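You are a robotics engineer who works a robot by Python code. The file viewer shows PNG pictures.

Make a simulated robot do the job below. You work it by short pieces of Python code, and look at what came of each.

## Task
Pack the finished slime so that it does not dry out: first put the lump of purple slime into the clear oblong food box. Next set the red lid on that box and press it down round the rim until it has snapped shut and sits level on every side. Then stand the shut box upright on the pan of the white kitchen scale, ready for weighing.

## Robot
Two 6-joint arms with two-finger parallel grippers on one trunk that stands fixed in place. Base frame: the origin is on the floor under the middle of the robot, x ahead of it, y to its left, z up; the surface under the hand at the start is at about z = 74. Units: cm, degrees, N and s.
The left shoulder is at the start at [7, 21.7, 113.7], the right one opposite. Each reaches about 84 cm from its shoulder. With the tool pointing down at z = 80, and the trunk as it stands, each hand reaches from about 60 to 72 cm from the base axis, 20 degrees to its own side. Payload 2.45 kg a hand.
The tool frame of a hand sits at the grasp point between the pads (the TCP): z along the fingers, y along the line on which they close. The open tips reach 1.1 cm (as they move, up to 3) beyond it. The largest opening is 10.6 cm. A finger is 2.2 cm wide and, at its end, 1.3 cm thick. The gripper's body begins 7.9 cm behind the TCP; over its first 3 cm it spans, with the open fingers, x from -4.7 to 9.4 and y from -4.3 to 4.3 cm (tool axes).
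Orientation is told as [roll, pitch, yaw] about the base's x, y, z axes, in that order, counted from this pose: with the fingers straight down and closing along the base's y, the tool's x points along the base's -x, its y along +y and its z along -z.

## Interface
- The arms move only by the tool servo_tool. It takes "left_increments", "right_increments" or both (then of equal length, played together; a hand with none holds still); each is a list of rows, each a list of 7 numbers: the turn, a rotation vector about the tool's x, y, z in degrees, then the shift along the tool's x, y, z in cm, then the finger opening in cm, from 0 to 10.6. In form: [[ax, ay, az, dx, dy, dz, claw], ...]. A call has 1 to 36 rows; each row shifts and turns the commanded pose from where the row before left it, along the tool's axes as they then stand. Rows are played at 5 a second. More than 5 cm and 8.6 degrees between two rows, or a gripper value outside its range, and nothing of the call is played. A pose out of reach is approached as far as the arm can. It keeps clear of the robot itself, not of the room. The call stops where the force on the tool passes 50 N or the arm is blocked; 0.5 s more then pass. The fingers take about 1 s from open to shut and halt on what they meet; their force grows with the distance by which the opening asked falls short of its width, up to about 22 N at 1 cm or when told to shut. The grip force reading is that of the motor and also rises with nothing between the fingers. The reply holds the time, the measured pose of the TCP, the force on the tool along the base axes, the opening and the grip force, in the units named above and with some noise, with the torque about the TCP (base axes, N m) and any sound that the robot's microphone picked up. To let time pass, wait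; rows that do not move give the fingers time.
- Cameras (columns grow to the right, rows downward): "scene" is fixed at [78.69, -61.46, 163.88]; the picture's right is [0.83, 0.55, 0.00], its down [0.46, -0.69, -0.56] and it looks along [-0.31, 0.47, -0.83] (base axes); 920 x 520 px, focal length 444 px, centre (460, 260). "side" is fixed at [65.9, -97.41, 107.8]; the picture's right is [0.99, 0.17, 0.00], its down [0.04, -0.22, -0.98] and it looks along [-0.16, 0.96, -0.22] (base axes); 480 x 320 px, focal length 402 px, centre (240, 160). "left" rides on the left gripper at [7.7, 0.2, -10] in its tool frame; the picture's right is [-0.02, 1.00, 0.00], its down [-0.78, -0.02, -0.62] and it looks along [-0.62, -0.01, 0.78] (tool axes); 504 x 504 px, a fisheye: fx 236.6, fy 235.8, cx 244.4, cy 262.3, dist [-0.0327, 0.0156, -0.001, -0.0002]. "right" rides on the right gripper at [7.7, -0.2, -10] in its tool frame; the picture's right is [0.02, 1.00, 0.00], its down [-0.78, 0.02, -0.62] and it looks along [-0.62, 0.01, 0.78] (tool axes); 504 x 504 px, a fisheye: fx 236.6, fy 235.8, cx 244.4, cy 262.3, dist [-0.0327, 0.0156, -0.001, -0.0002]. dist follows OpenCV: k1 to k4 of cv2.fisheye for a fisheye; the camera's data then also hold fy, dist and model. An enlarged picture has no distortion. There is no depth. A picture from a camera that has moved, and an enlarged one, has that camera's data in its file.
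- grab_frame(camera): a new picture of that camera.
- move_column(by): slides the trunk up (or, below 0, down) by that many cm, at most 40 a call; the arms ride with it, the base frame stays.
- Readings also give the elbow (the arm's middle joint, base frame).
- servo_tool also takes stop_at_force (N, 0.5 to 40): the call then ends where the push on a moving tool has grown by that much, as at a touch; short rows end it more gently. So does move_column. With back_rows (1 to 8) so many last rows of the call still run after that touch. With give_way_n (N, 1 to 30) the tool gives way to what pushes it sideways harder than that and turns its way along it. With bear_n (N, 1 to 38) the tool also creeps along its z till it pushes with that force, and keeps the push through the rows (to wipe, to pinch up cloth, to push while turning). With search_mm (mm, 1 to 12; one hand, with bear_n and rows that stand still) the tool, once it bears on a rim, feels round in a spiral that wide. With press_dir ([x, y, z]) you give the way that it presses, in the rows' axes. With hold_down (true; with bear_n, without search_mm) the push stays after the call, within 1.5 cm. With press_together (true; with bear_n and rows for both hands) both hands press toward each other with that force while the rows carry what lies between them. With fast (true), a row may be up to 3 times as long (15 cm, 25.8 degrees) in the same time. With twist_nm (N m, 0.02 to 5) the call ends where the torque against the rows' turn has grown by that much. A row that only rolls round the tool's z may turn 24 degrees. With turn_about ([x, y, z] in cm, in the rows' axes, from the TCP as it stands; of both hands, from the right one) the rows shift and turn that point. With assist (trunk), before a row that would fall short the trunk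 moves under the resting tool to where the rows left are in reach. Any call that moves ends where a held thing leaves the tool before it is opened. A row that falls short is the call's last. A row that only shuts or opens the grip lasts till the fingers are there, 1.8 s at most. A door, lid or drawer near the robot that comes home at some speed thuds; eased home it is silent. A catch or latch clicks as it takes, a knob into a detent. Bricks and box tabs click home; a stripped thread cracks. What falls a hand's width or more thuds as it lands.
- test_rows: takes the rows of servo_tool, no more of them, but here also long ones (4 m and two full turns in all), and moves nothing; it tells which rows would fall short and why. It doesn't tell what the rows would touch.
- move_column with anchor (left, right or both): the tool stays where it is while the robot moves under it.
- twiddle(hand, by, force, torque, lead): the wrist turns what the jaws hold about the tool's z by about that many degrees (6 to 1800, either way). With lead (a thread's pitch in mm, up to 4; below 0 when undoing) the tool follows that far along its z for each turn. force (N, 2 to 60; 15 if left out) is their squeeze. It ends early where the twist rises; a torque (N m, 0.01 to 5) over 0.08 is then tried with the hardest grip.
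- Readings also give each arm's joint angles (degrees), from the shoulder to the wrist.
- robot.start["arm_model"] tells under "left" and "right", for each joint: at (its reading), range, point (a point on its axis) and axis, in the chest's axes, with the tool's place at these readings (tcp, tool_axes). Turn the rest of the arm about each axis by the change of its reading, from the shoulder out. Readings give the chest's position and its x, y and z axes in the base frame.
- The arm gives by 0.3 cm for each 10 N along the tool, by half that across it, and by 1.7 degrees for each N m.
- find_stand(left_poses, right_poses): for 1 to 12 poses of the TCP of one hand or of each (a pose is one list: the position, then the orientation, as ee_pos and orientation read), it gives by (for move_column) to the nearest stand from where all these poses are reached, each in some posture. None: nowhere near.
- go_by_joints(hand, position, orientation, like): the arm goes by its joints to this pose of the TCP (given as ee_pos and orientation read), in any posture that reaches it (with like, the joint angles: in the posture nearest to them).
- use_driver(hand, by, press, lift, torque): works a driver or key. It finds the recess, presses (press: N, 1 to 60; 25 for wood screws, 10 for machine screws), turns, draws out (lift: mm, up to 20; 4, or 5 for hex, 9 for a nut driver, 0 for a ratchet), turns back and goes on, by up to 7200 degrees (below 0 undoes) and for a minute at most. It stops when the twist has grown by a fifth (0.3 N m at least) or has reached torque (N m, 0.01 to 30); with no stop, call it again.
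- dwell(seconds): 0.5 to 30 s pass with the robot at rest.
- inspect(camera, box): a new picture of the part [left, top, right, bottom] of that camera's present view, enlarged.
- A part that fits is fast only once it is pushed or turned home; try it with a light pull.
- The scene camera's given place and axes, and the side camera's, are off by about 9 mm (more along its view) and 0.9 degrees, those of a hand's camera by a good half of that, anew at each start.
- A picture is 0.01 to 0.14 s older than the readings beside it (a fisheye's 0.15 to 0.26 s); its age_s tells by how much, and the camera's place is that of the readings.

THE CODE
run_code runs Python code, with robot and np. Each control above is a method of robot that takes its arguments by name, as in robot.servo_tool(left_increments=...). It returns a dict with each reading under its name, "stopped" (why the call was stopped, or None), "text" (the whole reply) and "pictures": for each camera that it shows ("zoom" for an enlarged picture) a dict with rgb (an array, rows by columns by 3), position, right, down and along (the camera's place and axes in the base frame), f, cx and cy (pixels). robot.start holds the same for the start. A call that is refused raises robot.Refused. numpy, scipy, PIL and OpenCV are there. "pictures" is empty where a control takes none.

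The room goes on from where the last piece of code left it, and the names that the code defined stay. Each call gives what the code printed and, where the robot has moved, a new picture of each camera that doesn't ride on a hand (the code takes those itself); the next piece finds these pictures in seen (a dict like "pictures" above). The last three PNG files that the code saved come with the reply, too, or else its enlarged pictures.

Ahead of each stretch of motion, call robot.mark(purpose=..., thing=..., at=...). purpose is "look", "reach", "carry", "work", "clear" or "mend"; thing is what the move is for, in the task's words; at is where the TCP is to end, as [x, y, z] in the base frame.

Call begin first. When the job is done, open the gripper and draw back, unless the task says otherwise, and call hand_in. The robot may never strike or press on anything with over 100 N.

Request:
begin()

```text
The code runs in /workdir/runs/start0.
t: 0.0
left_ee_pos: [40.26, 33.63, 105.22]
left_orientation: [0.0, 0.1, 0.0]
left_force: [-0.7, 0.0, 0.4]
left_moment: [-0.02, -0.02, -0.02]
left_width: 10.59
left_finger_force: 0.0
left_joint angles: [0.5, 137.3, 0.0, 116.9, 134.2, -70.9, 19.0]
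left_elbow: [9.82, 41.7, 135.44]
right_ee_pos: [38.59, -43.56, 106.05]
right_orientation: [0.0, 0.1, 0.0]
right_force: [0.9, -0.9, 0.2]
right_moment: [-0.02, -0.04, 0.0]
right_width: 10.6
right_finger_force: 0.0
right_joint angles: [20.9, 95.6, 0.0, 109.2, 102.3, -107.8, 20.1]
right_elbow: [8.74, -51.39, 117.23]
trunk travel left (down, up): [-60.9, 33.1]
chest position: [0.26, -0.07, 113.69]
chest axes: [[1.0, -0.0002, -0.002], [0.0002, 1.0, 0.0005], [0.002, -0.0005, 1.0]]
at 0 s; pictures: scene, side
```

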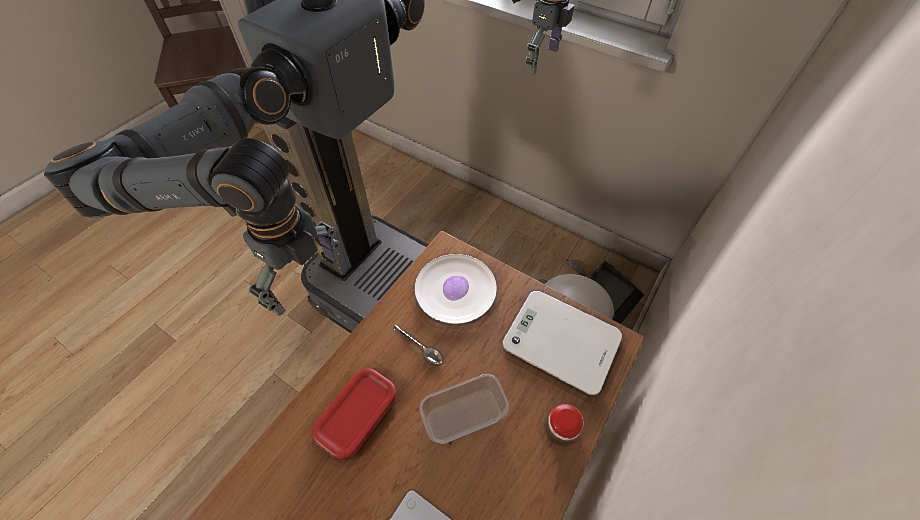

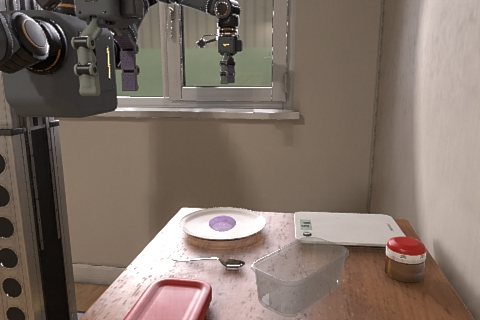

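```python
from PIL import Image
import json
print({k:(v if k not in('pictures',) else list(v.keys())) for k,v in robot.start.items() if k!='text'})
def save(p,name,scale=1):
    im=Image.fromarray(np.asarray(p['rgb']).astype(np.uint8))
    if scale!=1: im=im.resize((int(im.width*scale),int(im.height*scale)),Image.LANCZOS)
    im.save(name)
def meta(p): return {k:v for k,v in p.items() if k!='rgb'}
S0=robot.start['pictures']
for k in S0: print(k,meta(S0[k]))
z1=robot.inspect(camera='scene',box=[290,340,530,480])['pictures']['zoom']
print(meta(z1),z1['rgb'].shape)
z2=robot.inspect(camera='scene',box=[400,230,650,410])['pictures']['zoom']
z3=robot.inspect(camera='side',box=[100,190,440,320])['pictures']['zoom']
save(z1,'a.png');save(z2,'b.png');save(z3,'c.png')
```

```text
{'stopped': None, 't': 0.0, 'left_ee_pos': [40.26, 33.63, 105.22], 'left_orientation': [0.0, 0.1, 0.0], 'left_force': [-0.7, 0.0, 0.4], 'left_moment': [-0.02, -0.02, -0.02], 'left_width': 10.59, 'left_finger_force': 0.0, 'left_joint angles': [0.5, 137.3, 0.0, 116.9, 134.2, -70.9, 19.0], 'left_elbow': [9.82, 41.7, 135.44], 'right_ee_pos': [38.59, -43.56, 106.05], 'right_orientation': [0.0, 0.1, 0.0], 'right_force': [0.9, -0.9, 0.2], 'right_moment': [-0.02, -0.04, 0.0], 'right_width': 10.6, 'right_finger_force': 0.0, 'right_joint angles': [20.9, 95.6, 0.0, 109.2, 102.3, -107.8, 20.1], 'right_elbow': [8.74, -51.39, 117.23], 'trunk travel left (down, up)': [-60.9, 33.1], 'chest position': [0.26, -0.07, 113.69], 'chest axes': [[1.0, -0.0002, -0.002], [0.0002, 1.0, 0.0005], [0.002, -0.0005, 1.0]], 'pictures': ['scene', 'right', 'left', 'side'], 'arm_model': {'left': {'at': [0.47, 137.33, 0.0, 116.92, 134.2, -70.94, 18.96], 'range': [[-66.0, 170.0], [-23.0, 147.0], [0.0, 0.0], [2.0, 144.0], [-164.0, 164.0], [-115.0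, 55.0], [-172.0, 172.0]], 'point': [[6.78, 14.82, 0.05], [6.78, 21.72, 0.05], [6.71, 27.77, 6.61], [9.51, 41.9, 21.95], [20.06, 40.52, 20.56], [39.68, 33.79, 13.47], [39.7, 33.79, 7.97]], 'axis': [[0.0, -1.0, 0.0005], [0.9999, 0.0, 0.0102], [0.0, 0.0, 0.0], [0.0069, 0.735, -0.678], [-0.895, 0.307, 0.3237], [-0.3246, -0.9458, -0.0003], [-0.0029, 0.0006, 1.0]], 'slides': [False, False, False, False, False, False, False], 'tcp': [39.75, 33.78, -8.23], 'tool_axes': [[-1.0, -0.0003, -0.0029], [-0.0003, 1.0, -0.0006], [0.0029, -0.0006, -1.0]]}, 'right': {'at': [20.86, 95.58, 0.0, 109.2, 102.28, -107.8, 20.12], 'range': [[-66.0, 170.0], [-23.0, 147.0], [0.0, 0.0], [2.0, 144.0], [-164.0, 164.0], [-115.0, 55.0], [-172.0, 172.0]], 'point': [[6.78, -14.71, 0.06], [6.78, -21.62, 0.07], [6.46, -30.5, 0.88], [8.5, -51.23, 3.84], [18.53, -50.64, 7.62], [38.11, -43.46, 14.38], [38.13, -43.46, 8.88]], 'axis': [[0.0, -1.0, 0.0005], [-0.9337, -0.0002, -0.358], [0.0, 0.0, 0.0], [-0.3563, 0.0976, 0.9293], [0.8932, 0.3274, 0.3081], [0.3437, -0.9391, 0.0016], [0.0029, -0.0006, -1.0]], 'slides': [False, False, False, False, False, False, False], 'tcp': [38.17, -43.47, -7.32], 'tool_axes': [[-1.0, 0.0004, -0.0029], [0.0004, 1.0, -0.0006], [0.0029, -0.0006, -1.0]]}}}
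scene {'position': array([ 78.69, -61.46, 163.88]), 'right': array([0.832 , 0.5548, 0.    ]), 'down': array([ 0.458 , -0.6868, -0.5644]), 'along': array([-0.3132,  0.4696, -0.8255]), 'f': 443.5, 'cx': 460.0, 'cy': 260.0, 'age_s': 0.035}
right {'position': array([ 30.88, -43.76, 116.  ]), 'right': array([-2.150e-02,  9.998e-01, -4.000e-04]), 'down': array([0.7842, 0.0171, 0.6203]), 'along': array([ 0.6202,  0.013 , -0.7843]), 'f': 236.6, 'cx': 244.4, 'cy': 262.3, 'fy': 235.8, 'dist': array([-0.0327,  0.0156, -0.001 , -0.0002]), 'model': 'fisheye', 'age_s': 0.202}
left {'position': array([ 32.49,  33.68, 115.3 ]), 'right': array([2.040e-02, 9.998e-01, 4.000e-04]), 'down': array([ 0.7837, -0.0162,  0.621 ]), 'along': array([ 0.6208, -0.0124, -0.7839]), 'f': 236.6, 'cx': 244.4, 'cy': 262.3, 'fy': 235.8, 'dist': array([-0.0327,  0.0156, -0.001 , -0.0002]), 'model': 'fisheye', 'age_s': 0.239}
side {'position': array([ 65.9 , -97.41, 107.8 ]), 'right': array([0.9858, 0.1678, 0.    ]), 'down': array([ 0.0369, -0.2168, -0.9755]), 'along': array([-0.1637,  0.9617, -0.2199]), 'f': 401.7, 'cx': 240.0, 'cy': 160.0, 'age_s': 0.025}
{'position': array([ 78.69, -61.46, 163.88]), 'right': array([0.832 , 0.5548, 0.    ]), 'down': array([ 0.458 , -0.6868, -0.5644]), 'along': array([-0.3132,  0.4696, -0.8255]), 'f': 1647.4, 'cx': 645.7, 'cy': -297.1, 'age_s': 0.035} (520, 920, 3)
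at 0 s; pictures: a.png, b.png, c.png
```

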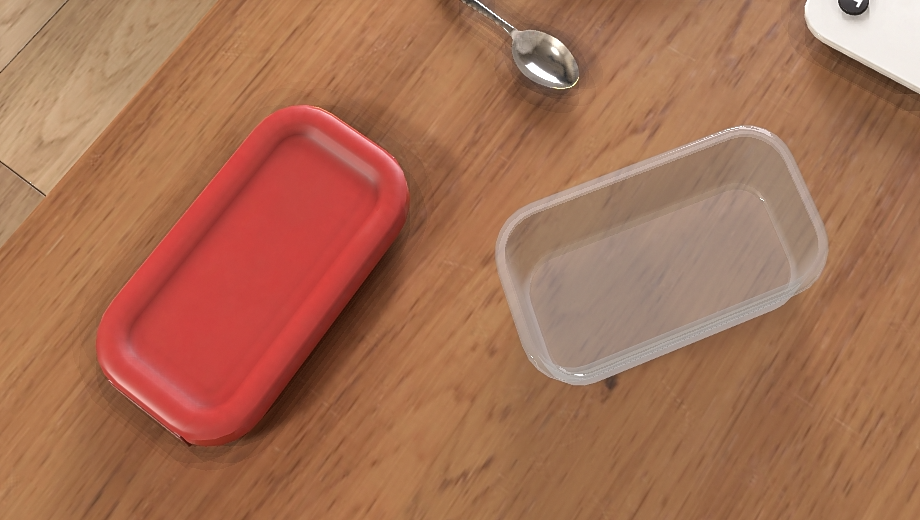

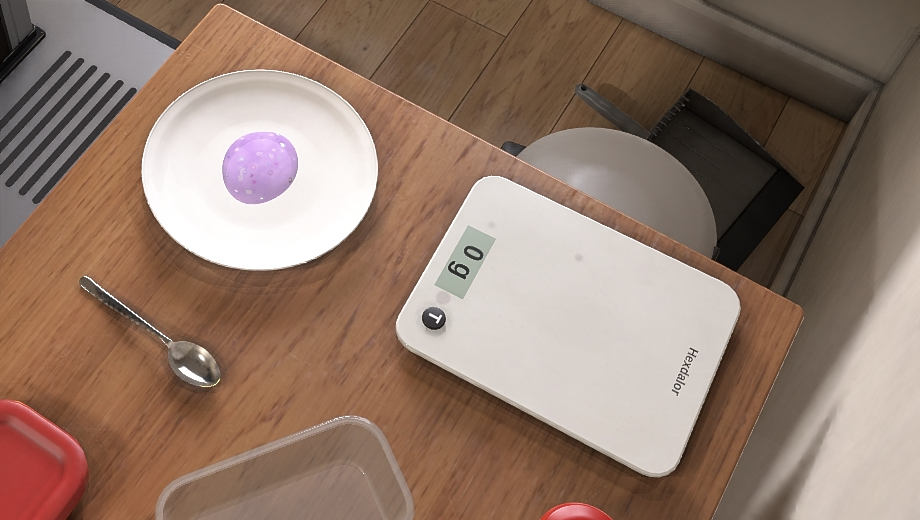

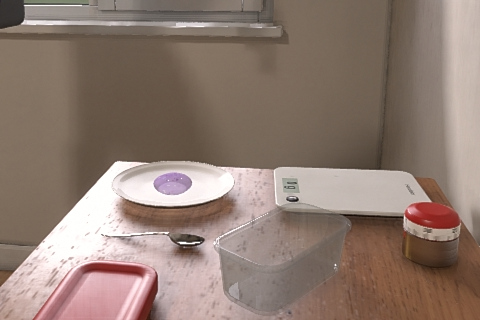

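```python
L0=robot.grab_frame(camera='left')['pictures']['left']; R0=robot.grab_frame(camera='right')['pictures']['right']
save(L0,'a.png',1.5);save(R0,'b.png',1.5)
z4=robot.inspect(camera='side',box=[110,260,230,320])['pictures']['zoom']
save(z4,'c.png',2)
```

```text
at 0 s; pictures: a.png, b.png, c.png
```

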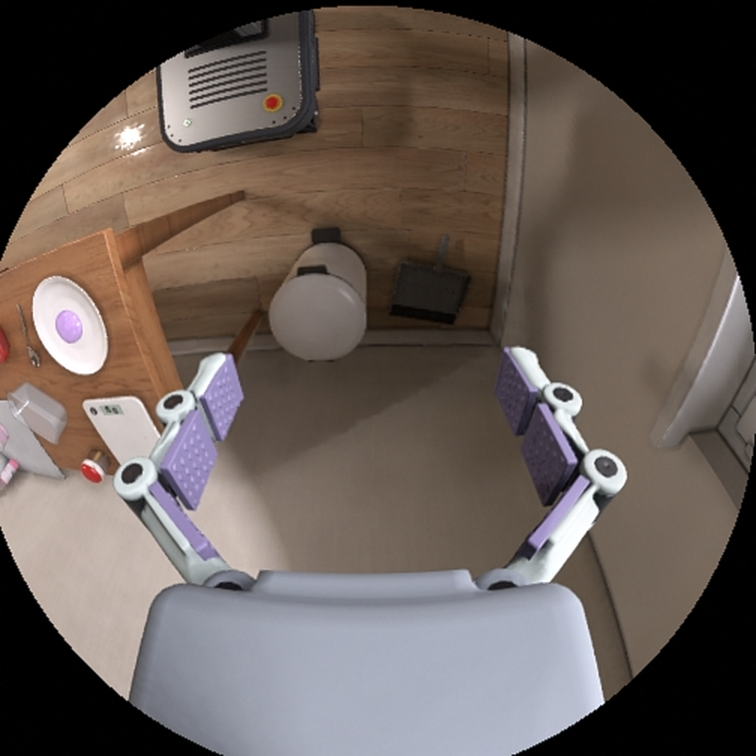

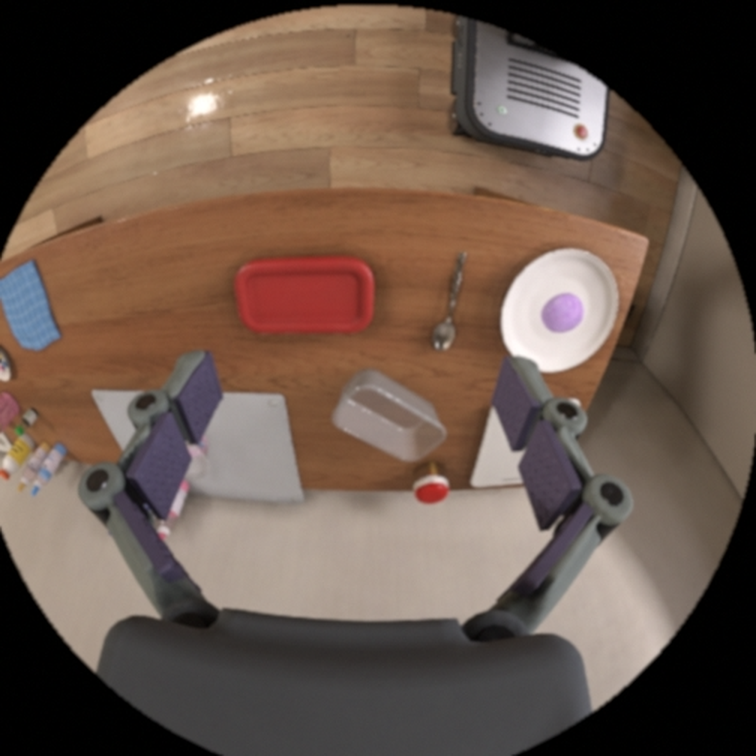

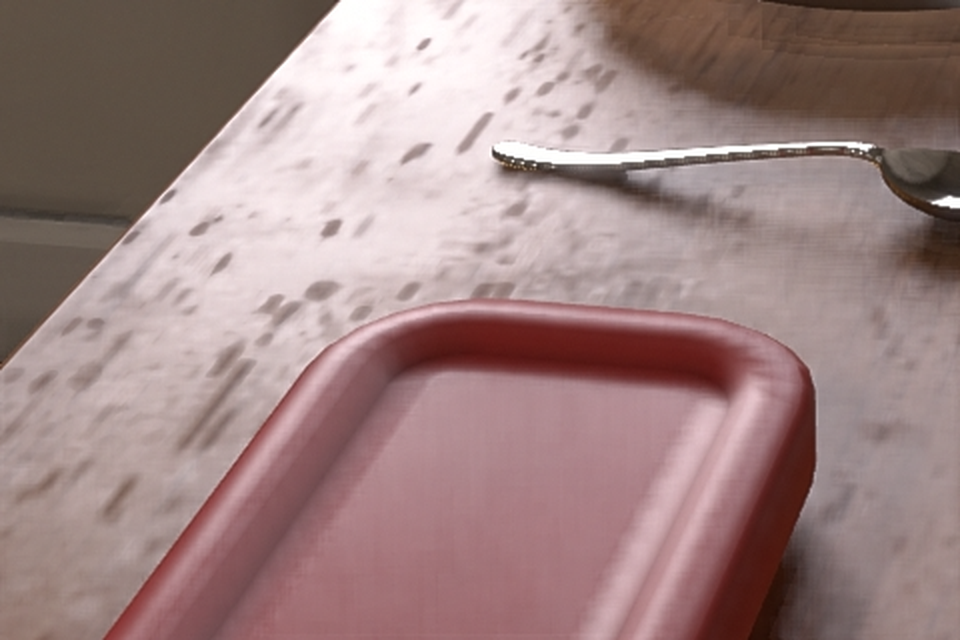

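```python
import cv2
from scipy.spatial.transform import Rotation as Rot
from scipy.optimize import least_squares
def ray(p,u,v):
    x=(u-p['cx'])/p['f']; y=(v-p['cy'])/p.get('fy',p['f'])
    if p.get('model')=='fisheye':
        td=np.hypot(x,y); k=p['dist']; th=td
        for _ in range(20):
            th=td/(1+k[0]*th**2+k[1]*th**4+k[2]*th**6+k[3]*th**8)
        s=np.sin(th)/max(td,1e-9); d=x*s*p['right']+y*s*p['down']+np.cos(th)*p['along']
    else:
        d=x*p['right']+y*p['down']+p['along']
    return np.array(p['position'],float), d/np.linalg.norm(d)
def proj(p,X):
    X=np.atleast_2d(X)-p['position']
    x=X@p['right'];y=X@p['down'];z=X@p['along']
    if p.get('model')=='fisheye':
        r=np.hypot(x,y); th=np.arctan2(r,z);k=p['dist']
        td=th*(1+k[0]*th**2+k[1]*th**4+k[2]*th**6+k[3]*th**8)
        return np.stack([p['cx']+p['f']*td*x/r,p['cy']+p['fy']*td*y/r],1)
    return np.stack([p['cx']+p['f']*x/z,p['cy']+p.get('fy',p['f'])*y/z],1)
def onz(p,u,v,z):
    o,d=ray(p,u,v); return o+d*(z-o[2])/d[2]
def tri(*obs):
    A=np.zeros((3,3));b=np.zeros(3);rs=[]
    for p,u,v in obs:
        o,d=ray(p,u,v);M=np.eye(3)-np.outer(d,d);A+=M;b+=M@o;rs.append((o,M))
    X=np.linalg.solve(A,b)
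    return X.round(2),[round(float(np.linalg.norm(M@(X-o))),2) for o,M in rs]
r1=robot.inspect(camera='right',box=[145,140,265,260])['pictures']['zoom']
r2=robot.inspect(camera='right',box=[205,220,315,330])['pictures']['zoom']
r3=robot.inspect(camera='right',box=[320,150,430,260])['pictures']['zoom']
for r in (r1,r2,r3): print(meta(r))
save(r1,'a.png',2);save(r2,'b.png',2);save(r3,'c.png',2)
```

```text
{'position': array([ 30.88, -43.76, 116.  ]), 'right': array([-2.150e-02,  9.998e-01, -4.000e-04]), 'down': array([0.7842, 0.0171, 0.6203]), 'along': array([ 0.6202,  0.013 , -0.7843]), 'f': 822.7, 'cx': 419.3, 'cy': 512.1, 'age_s': 0.202}
{'position': array([ 30.88, -43.76, 116.  ]), 'right': array([-2.150e-02,  9.998e-01, -4.000e-04]), 'down': array([0.7842, 0.0171, 0.6203]), 'along': array([ 0.6202,  0.013 , -0.7843]), 'f': 1019.7, 'cx': 177.8, 'cy': 191.2, 'age_s': 0.202}
{'position': array([ 30.88, -43.76, 116.  ]), 'right': array([-2.150e-02,  9.998e-01, -4.000e-04]), 'down': array([0.7842, 0.0171, 0.6203]), 'along': array([ 0.6202,  0.013 , -0.7843]), 'f': 611.8, 'cx': -203.5, 'cy': 469.6, 'age_s': 0.202}
at 0 s; pictures: a.png, b.png, c.png
```

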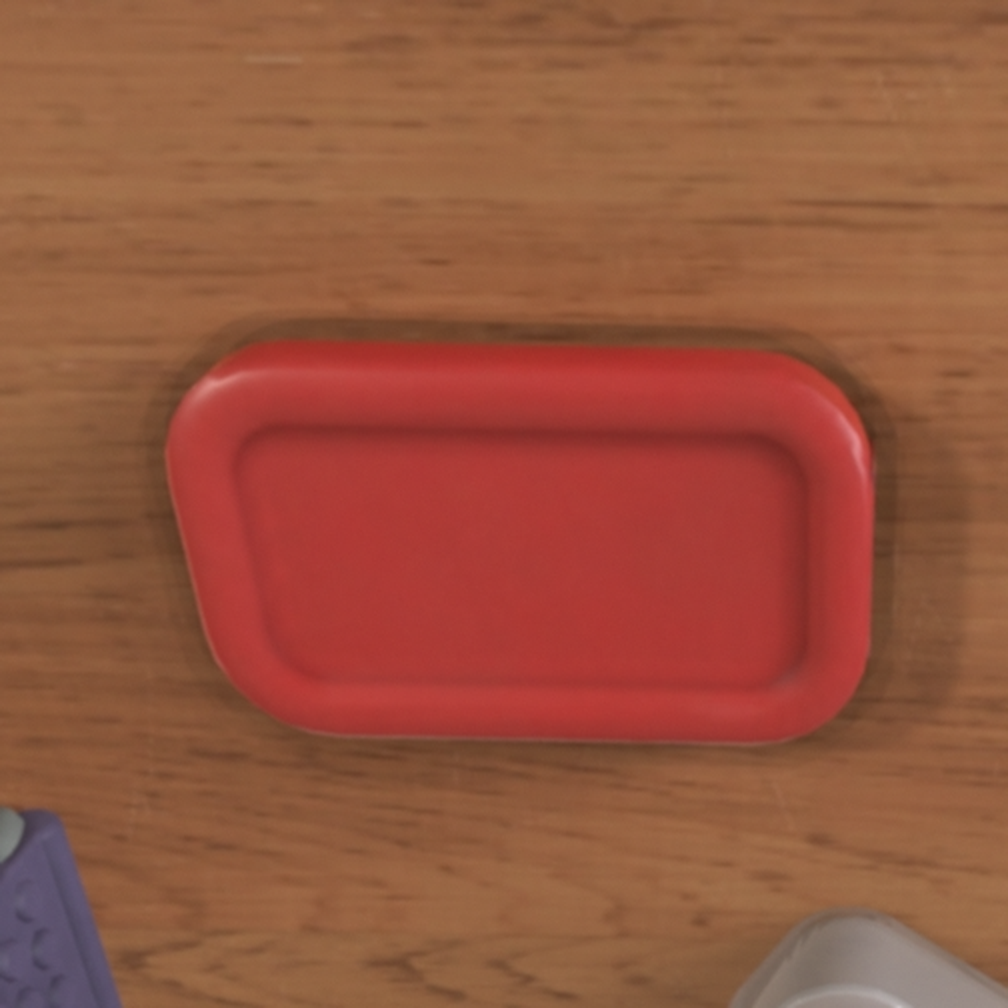

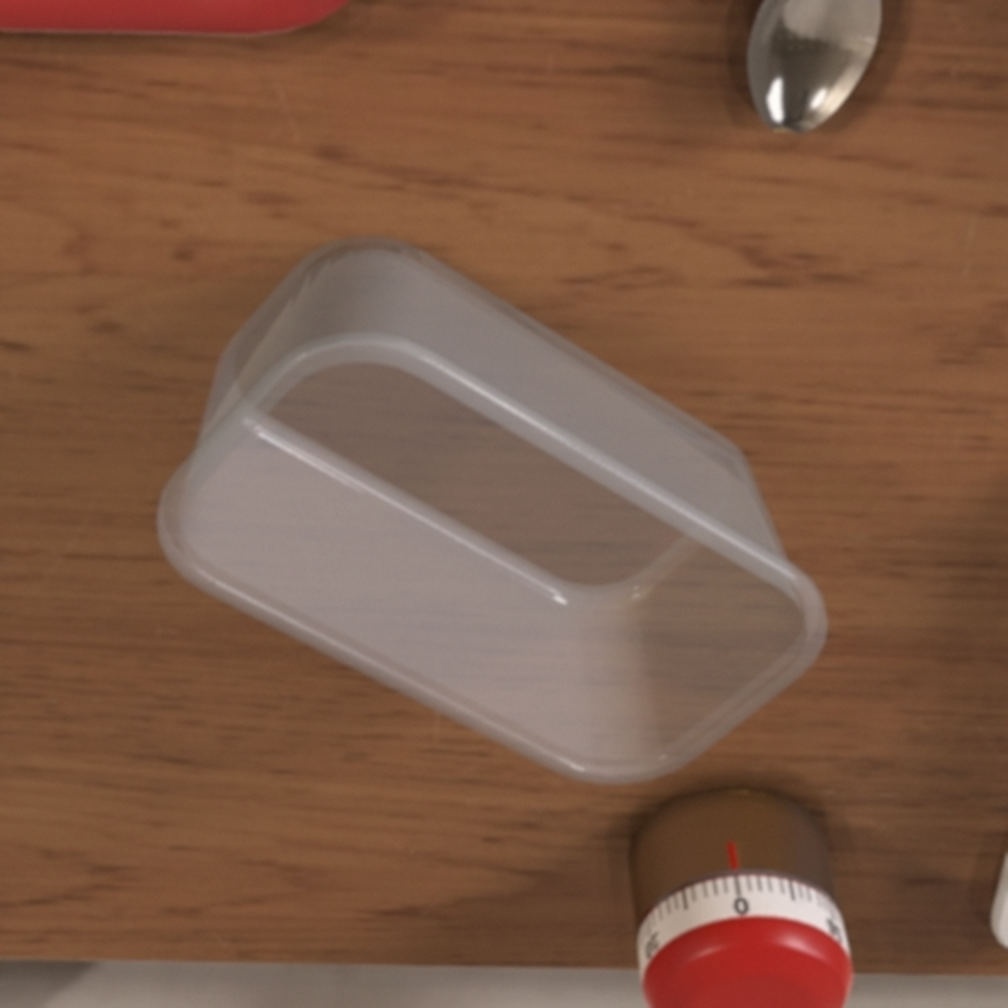

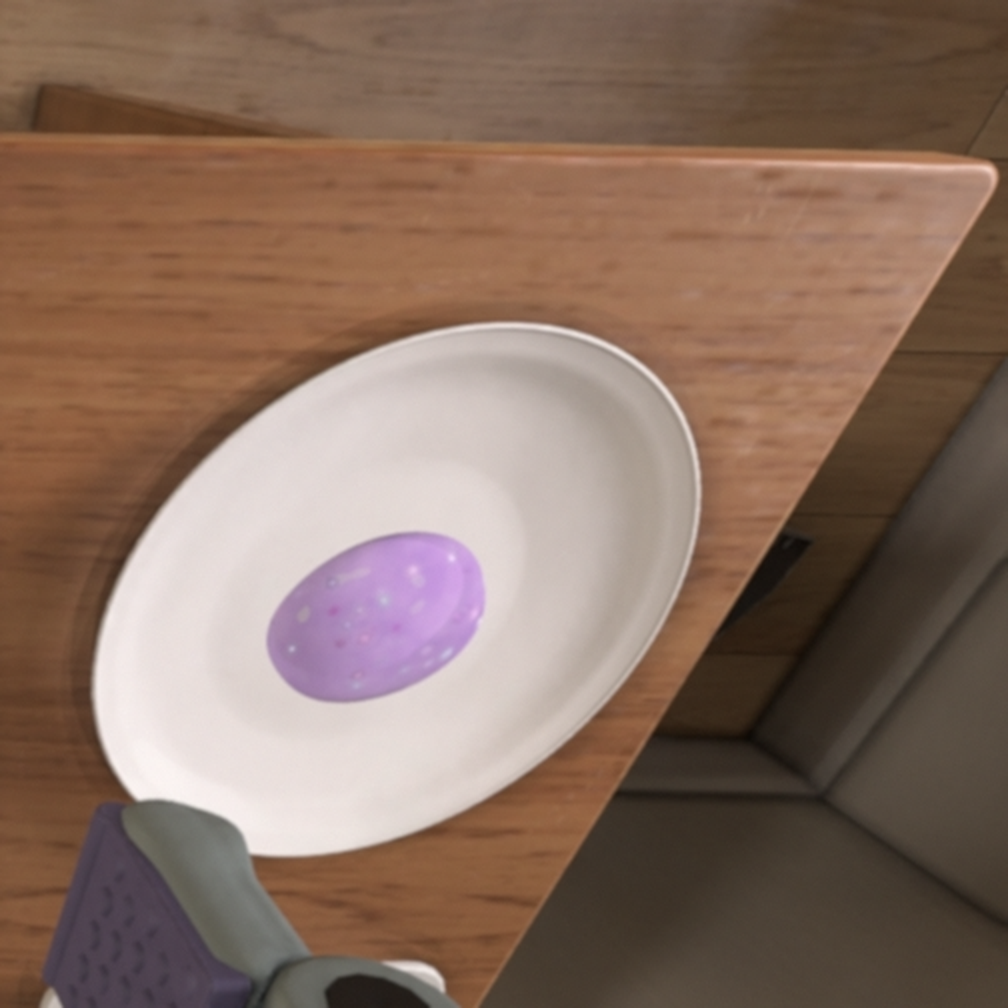

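```python
s1=robot.inspect(camera='side',box=[235,225,370,320])['pictures']['zoom']
s2=robot.inspect(camera='side',box=[175,190,275,255])['pictures']['zoom']
s3=robot.inspect(camera='side',box=[285,190,425,283])['pictures']['zoom']
for r in (s1,s2,s3): print(meta(r))
save(s1,'a.png',2);save(s2,'b.png',2);save(s3,'c.png',2)
```

```text
{'position': array([ 65.9 , -97.41, 107.8 ]), 'right': array([0.9858, 0.1678, 0.    ]), 'down': array([ 0.0369, -0.2168, -0.9755]), 'along': array([-0.1637,  0.9617, -0.2199]), 'f': 1352.9, 'cx': 29.5, 'cy': -218.9, 'age_s': 0.025}
{'position': array([ 65.9 , -97.41, 107.8 ]), 'right': array([0.9858, 0.1678, 0.    ]), 'down': array([ 0.0369, -0.2168, -0.9755]), 'along': array([-0.1637,  0.9617, -0.2199]), 'f': 1927.9, 'cx': 312.0, 'cy': -140.0, 'age_s': 0.025}
{'position': array([ 65.9 , -97.41, 107.8 ]), 'right': array([0.9858, 0.1678, 0.    ]), 'down': array([ 0.0369, -0.2168, -0.9755]), 'along': array([-0.1637,  0.9617, -0.2199]), 'f': 1377.1, 'cx': -154.3, 'cy': -102.3, 'age_s': 0.025}
at 0 s; pictures: a.png, b.png, c.png
```

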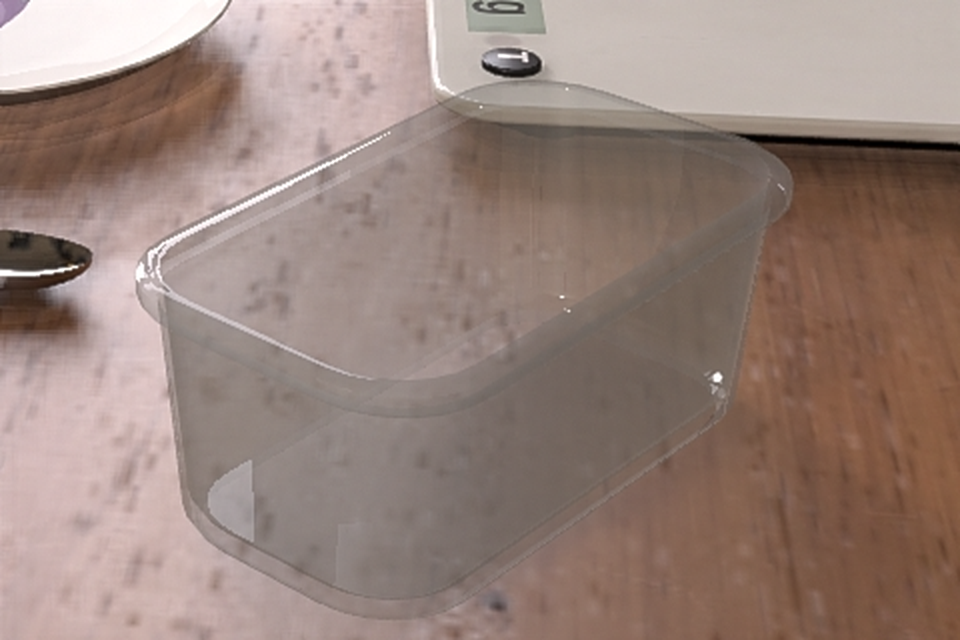

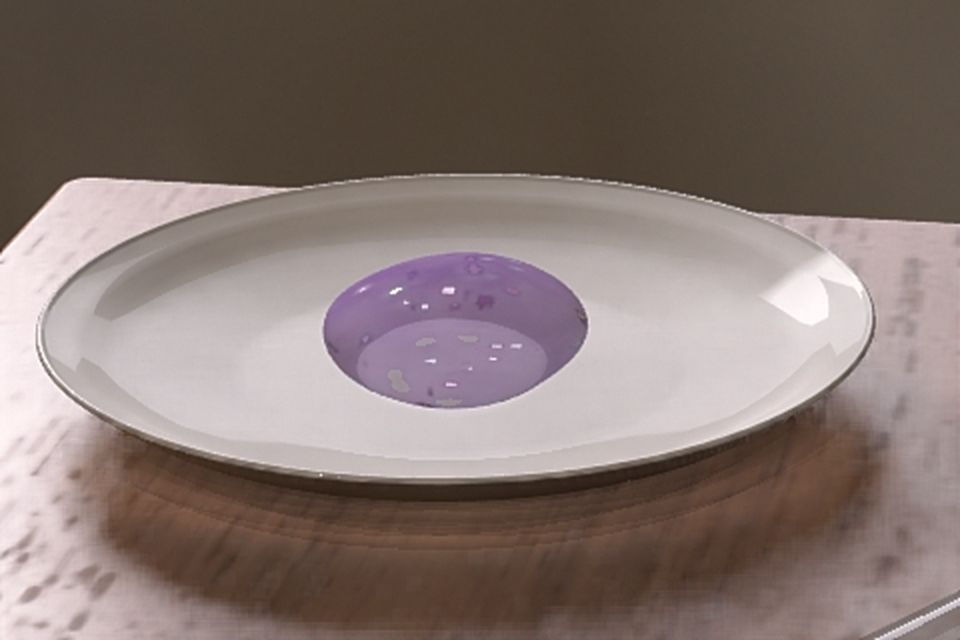

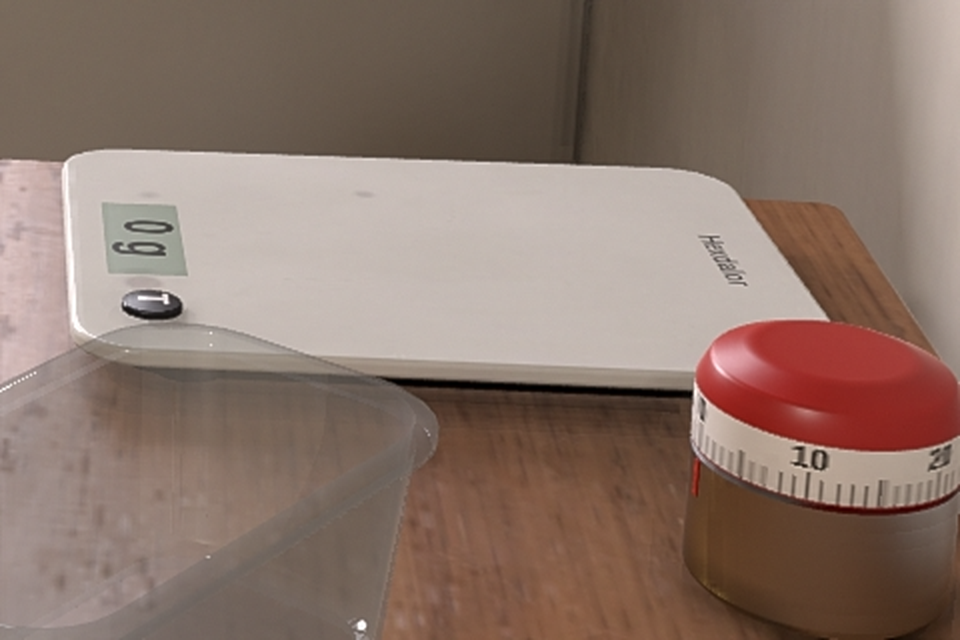

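```python
c1=robot.inspect(camera='scene',box=[390,365,545,453])['pictures']['zoom']
c2=robot.inspect(camera='scene',box=[275,360,455,465])['pictures']['zoom']
c3=robot.inspect(camera='scene',box=[380,245,535,333])['pictures']['zoom']
for r in (c1,c2,c3): print(meta(r))
save(c1,'a.png',1.5);save(c2,'b.png',1.5);save(c3,'c.png',1.5)
```

```text
{'position': array([ 78.69, -61.46, 163.88]), 'right': array([0.832 , 0.5548, 0.    ]), 'down': array([ 0.458 , -0.6868, -0.5644]), 'along': array([-0.3132,  0.4696, -0.8255]), 'f': 2620.8, 'cx': 415.7, 'cy': -620.5, 'age_s': 0.035}
{'position': array([ 78.69, -61.46, 163.88]), 'right': array([0.832 , 0.5548, 0.    ]), 'down': array([ 0.458 , -0.6868, -0.5644]), 'along': array([-0.3132,  0.4696, -0.8255]), 'f': 2196.5, 'cx': 930.5, 'cy': -495.2, 'age_s': 0.035}
{'position': array([ 78.69, -61.46, 163.88]), 'right': array([0.832 , 0.5548, 0.    ]), 'down': array([ 0.458 , -0.6868, -0.5644]), 'along': array([-0.3132,  0.4696, -0.8255]), 'f': 2620.8, 'cx': 474.8, 'cy': 88.6, 'age_s': 0.035}
at 0 s; pictures: a.png, b.png, c.png
```

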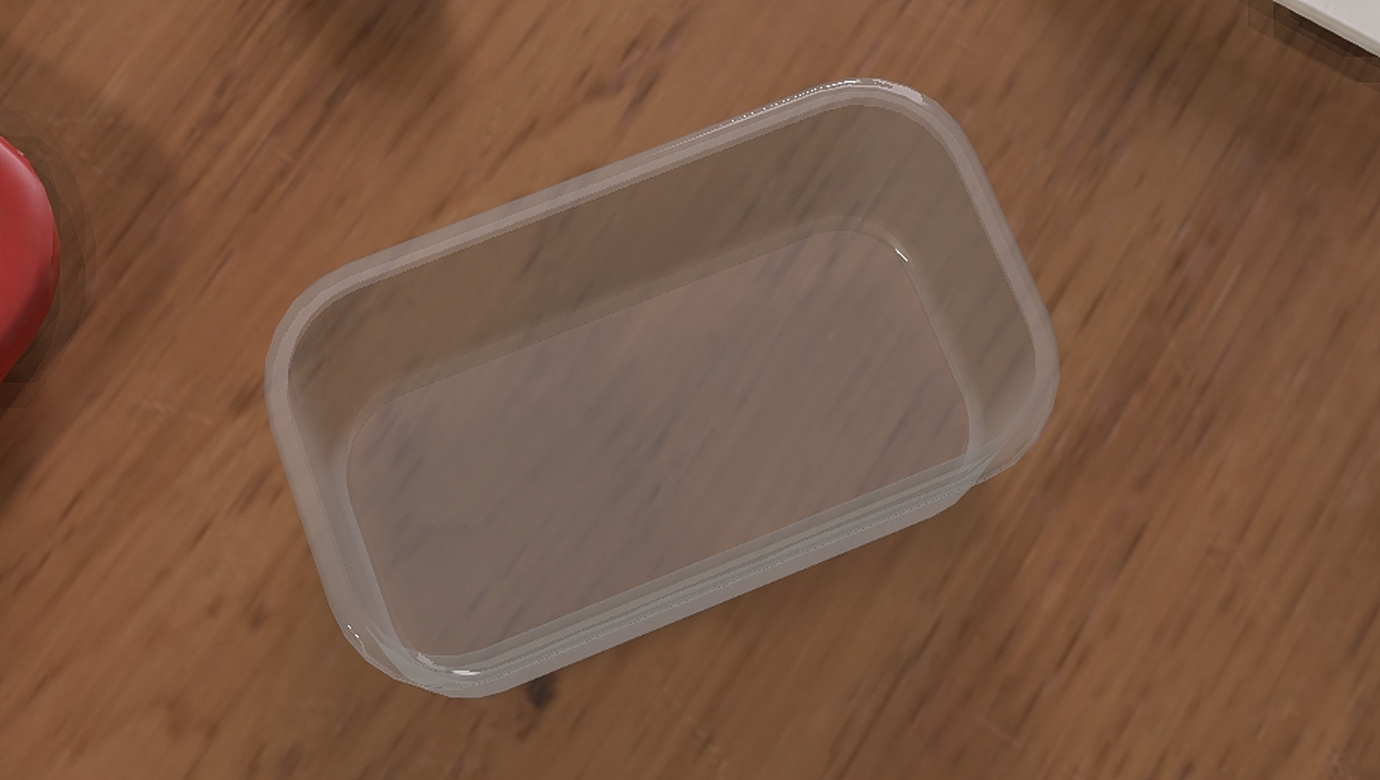

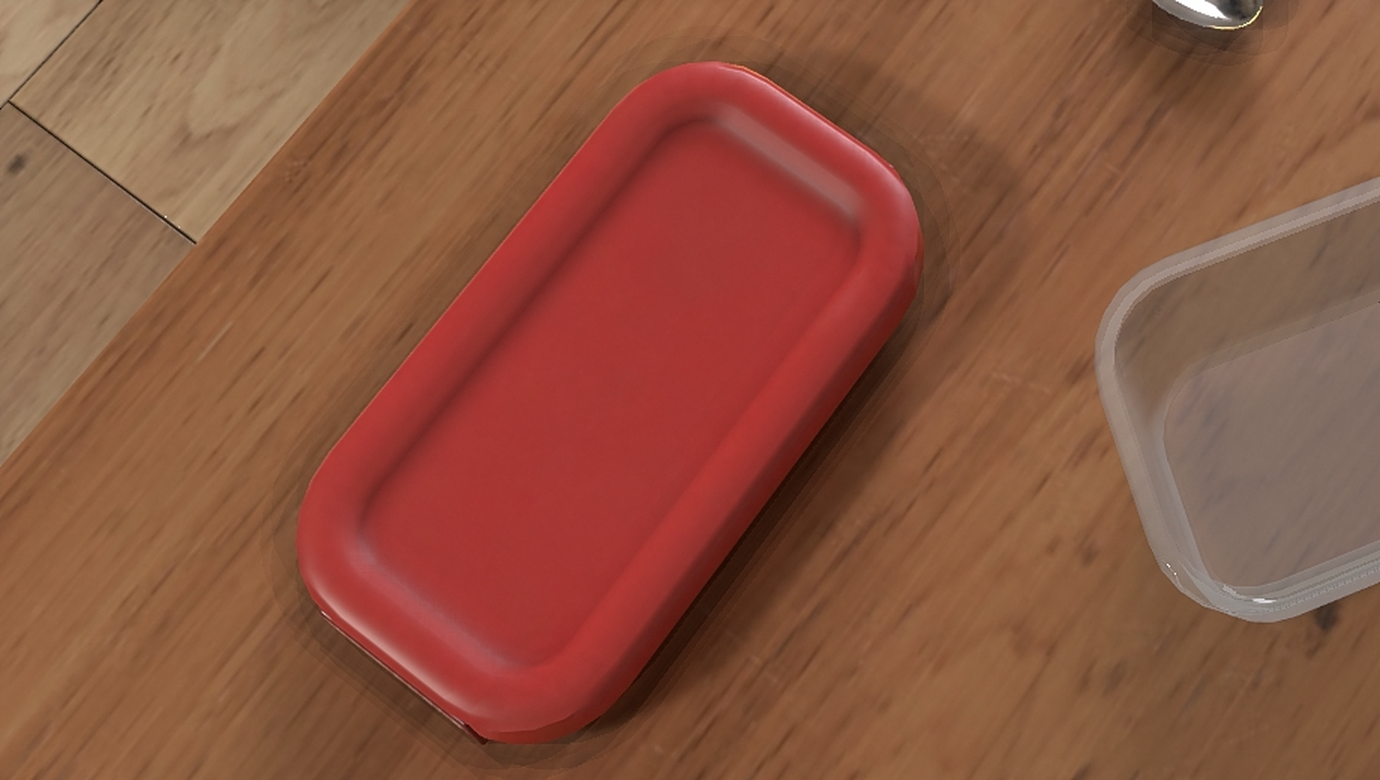

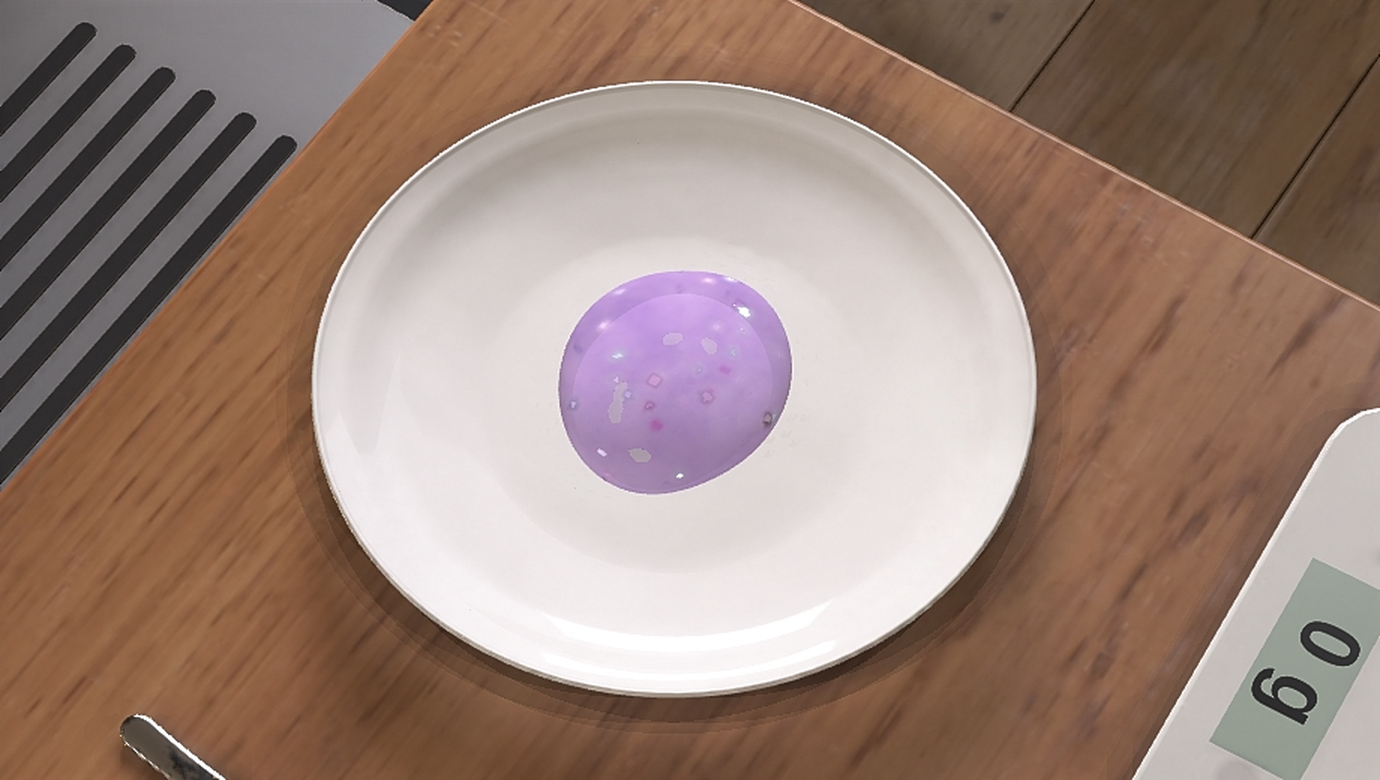

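```python
print('slime',tri((c3,676/1.5,381/1.5),(s2,456/2,330/2),(r3,376/2,617/2),(L0,69/1.5,326/1.5)))
print('slime hand',tri((r3,376/2,617/2),(L0,69/1.5,326/1.5)))
print('corner',tri((z2,221,4),(s2,70/2,179/2),(r3,995/2,168/2),(L0,108/1.5,229/1.5)))
print('corner hand',tri((r3,995/2,168/2),(L0,108/1.5,229/1.5)))
print('knot',tri((c1,540/1.5,692/1.5),(s1,497/2,602/2)))
print('T',tri((z2,434,318),(s3,152/2,302/2),(L0,93/1.5,410/1.5)))
print('spoon end',tri((z2,82,279),(z4,495/2,152/2),(R0,464/1.5,253/1.5)))
for nm,p,pts,z in [('lid r1',r1,[(500,343),(500,738),(185,560),(872,560)],75.0),('box r2',r2,[(590,445),(380,680),(225,425),(760,715)],80.5)]:
    print(nm,[onz(p,u/2,v/2,z).round(1) for u,v in pts])
print('plate',[onz(c3,u/1.5,v/1.5,76).round(1) for u,v in [(313,385),(1037,385),(675,81),(675,695)]])
print('slime',[onz(c3,u/1.5,v/1.5,76).round(1) for u,v in [(559,385),(792,370),(680,271),(655,493)]])
print('scale',[onz(z2,u,v,76).round(1) for u,v in [(487,170),(748,292),(668,482),(390,335)]])
```

```text
slime (array([ 48.45, -16.65,  74.83]), [1.14, 0.21, 0.94, 0.69])
slime hand (array([ 48.52, -15.75,  75.19]), [0.39, 0.39])
corner (array([35.03, -3.22, 72.91]), [1.32, 0.28, 1.2, 0.84])
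corner hand (array([35.13, -2.19, 73.46]), [0.58, 0.58])
knot (array([ 66.59, -46.72,  74.48]), [0.12, 0.12])
T (array([ 66.86, -21.02,  75.23]), [0.67, 0.52, 0.69])
spoon end (array([ 41.97, -32.29,  73.56]), [0.93, 0.16, 0.83])
lid r1 [array([ 42.7, -51.6,  75. ]), array([ 53.3, -52.8,  75. ]), array([ 48.3, -60.4,  75. ]), array([ 47.9, -42.5,  75. ])]
box r2 [array([ 60.7, -37.8,  80.5]), array([ 68.5, -42.4,  80.5]), array([ 60.2, -46.1,  80.5]), array([ 69.5, -32.6,  80.5])]
plate [array([ 41.1, -23.8,  76. ]), array([ 56.8, -13.4,  76. ]), array([ 43.5, -10.6,  76. ]), array([ 53.9, -26. ,  76. ])]
slime [array([ 46.4, -20.3,  76. ]), array([ 51.2, -16.5,  76. ]), array([ 47.1, -15.6,  76. ]), array([ 50.3, -21.5,  76. ])]
scale [array([64. , -8.7, 76. ]), array([85.3, -7.2, 76. ]), array([ 86.2, -23.7,  76. ]), array([ 64.8, -25. ,  76. ])]
at 0 s; pictures: none, as the robot has not moved
```

```python
def ortho(p,x0,x1,y0,y1,z,res=0.05):
    xs=np.arange(x0,x1,res);ys=np.arange(y0,y1,res)
    X,Y=np.meshgrid(xs,ys,indexing='ij')  # rows: x (down), cols: y (right)
    P=np.stack([X.ravel(),Y.ravel(),np.full(X.size,z)],1)
    uv=proj(p,P).astype(np.float32)
    front=((P-p['position'])@p['along'])>0
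    uv[~front]=-10
    im=cv2.remap(np.asarray(p['rgb']).astype(np.uint8),uv[:,0].reshape(X.shape)-0.5,uv[:,1].reshape(X.shape)-0.5,cv2.INTER_CUBIC)
    return im
def tiles(cam,boxes): return [robot.inspect(camera=cam,box=b)['pictures']['zoom'] for b in boxes]
def mosaic(ps,*a,**k):
    out=None
    for p in ps:
        im=ortho(p,*a,**k)
        if out is None: out=im
        else:
            m=(cv2.erode((im.sum(2)>0).astype(np.uint8),np.ones((7,7)))>0); out[m]=im[m]
    return out
RT0=tiles('right',[[x,y,x+100,y+100] for y in (115,195,240) for x in (90,170,250,330)])
ST0=tiles('scene',[[x,y,x+160,y+90] for y in (220,295,370,430) for x in (200,340,490)])
A=mosaic(RT0,33,90,-72,0,74,res=0.06);B=mosaic(ST0,33,90,-72,0,74,res=0.06)
Image.fromarray(A).save('a.png');Image.fromarray(B).save('b.png')
```

```text
at 0 s; pictures: a.png, b.png
```

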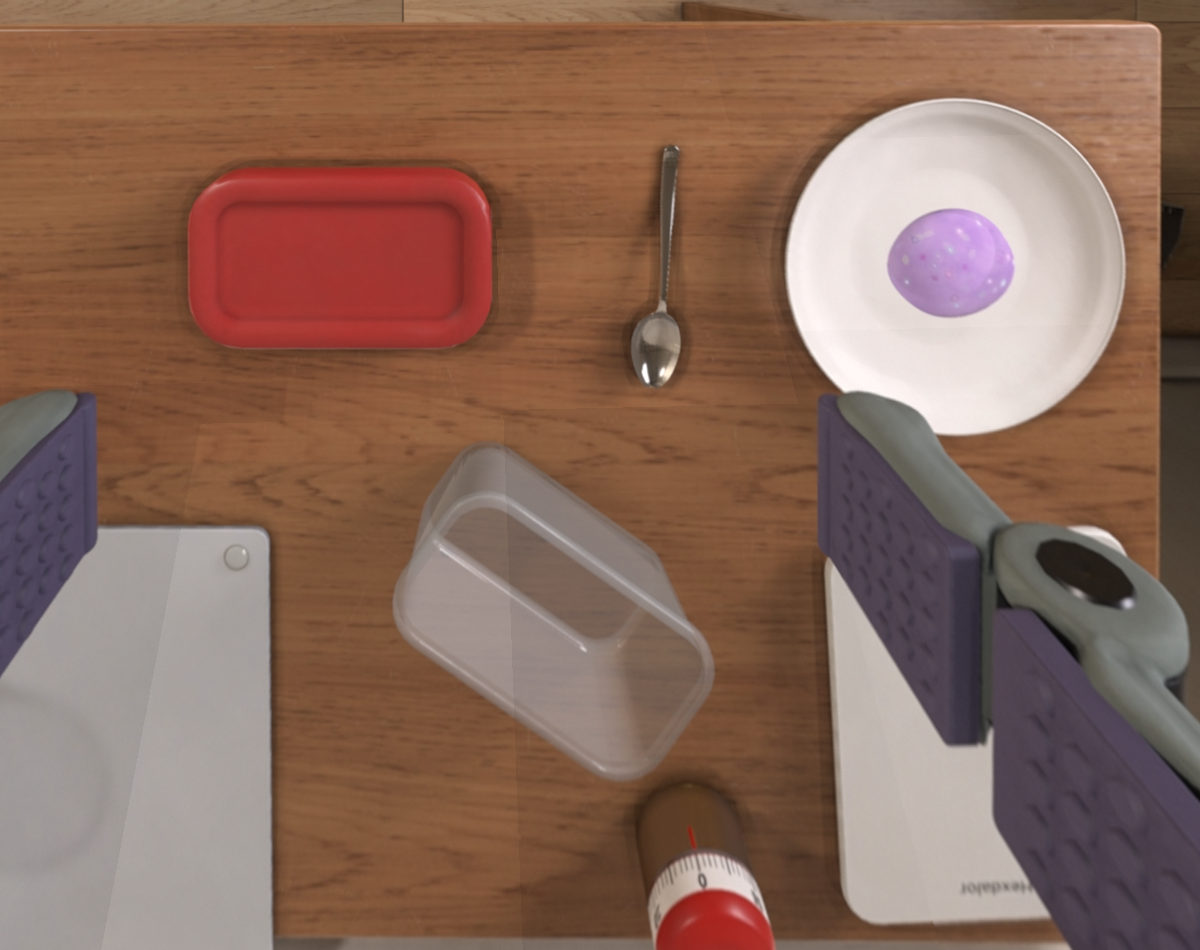

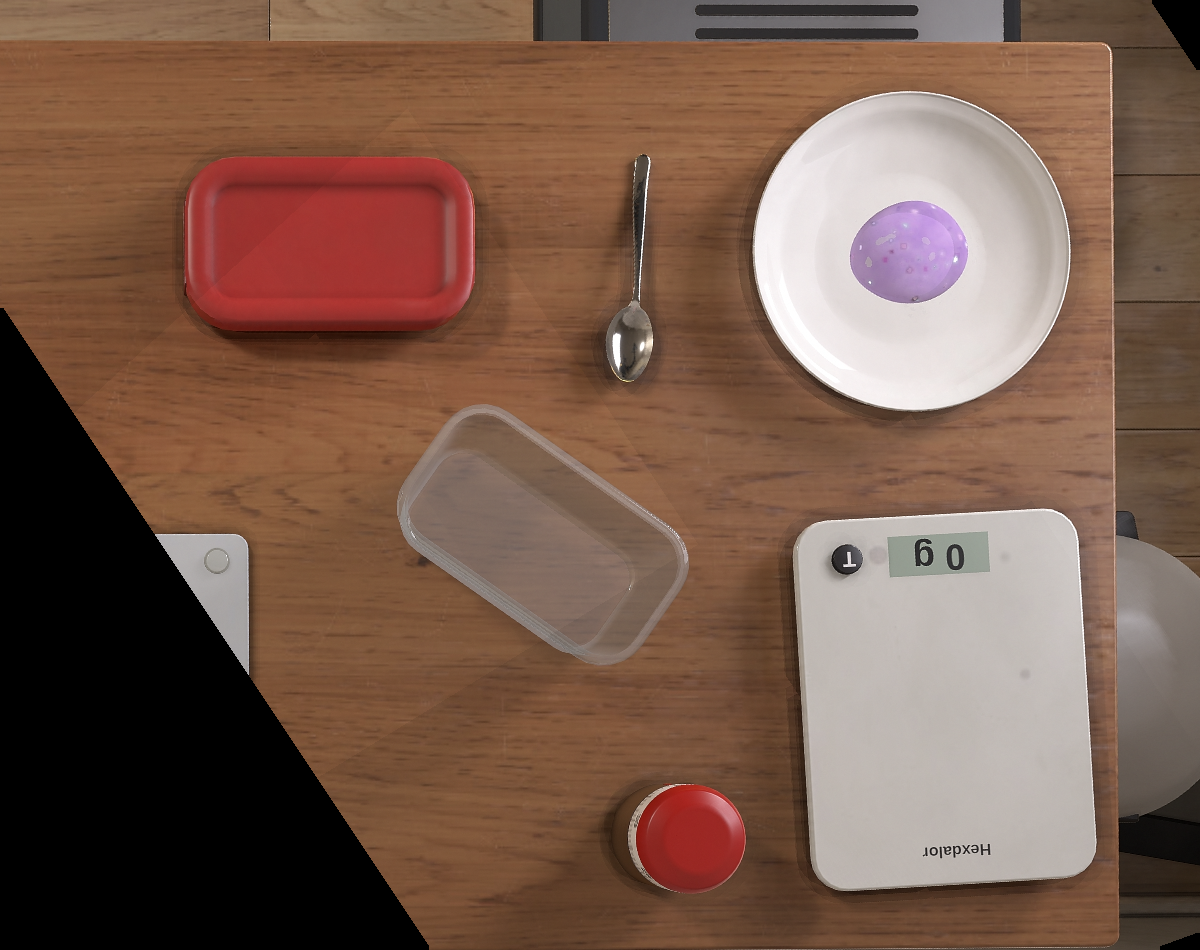

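```python
def fs(ps,hand='right'):
    r=robot.find_stand(**{hand+'_poses':ps}); return r['text']
for nm,ps in [('slime',[[48.5,-16,76,0,0,0]]),('slime-35',[[48.5,-16,76,0,0,-35]]),('slime90',[[48.5,-16,76,0,0,90]]),('box',[[64,-40,77,0,0,-35]]),('lid',[[48,-52,75,0,0,90]]),('lid-',[[48,-52,75,0,0,-90]]),('boxlid',[[64,-40,81,0,0,55]]),('scale',[[77,-16,81,0,0,90]]),('scale0',[[77,-16,81,0,0,0]]),
  ('all',[[48.5,-16,76,0,0,0],[48.5,-16,90,0,0,0],[64,-40,77,0,0,-35],[64,-40,90,0,0,-35],[48,-52,75,0,0,90],[48,-52,88,0,0,90],[64,-40,81,0,0,55],[70,-32,81,0,0,55],[77,-16,81,0,0,90],[77,-16,92,0,0,90]])]:
    print(nm,fs(ps))
```

```text
slime by: 10.0
slime-35 by: 10.0
slime90 by: 10.0
box by: None
lid by: -10.0
lid- by: -10.0
boxlid by: None
scale by: None
scale0 by: None
all by: None
at 0 s; pictures: scene, side
```

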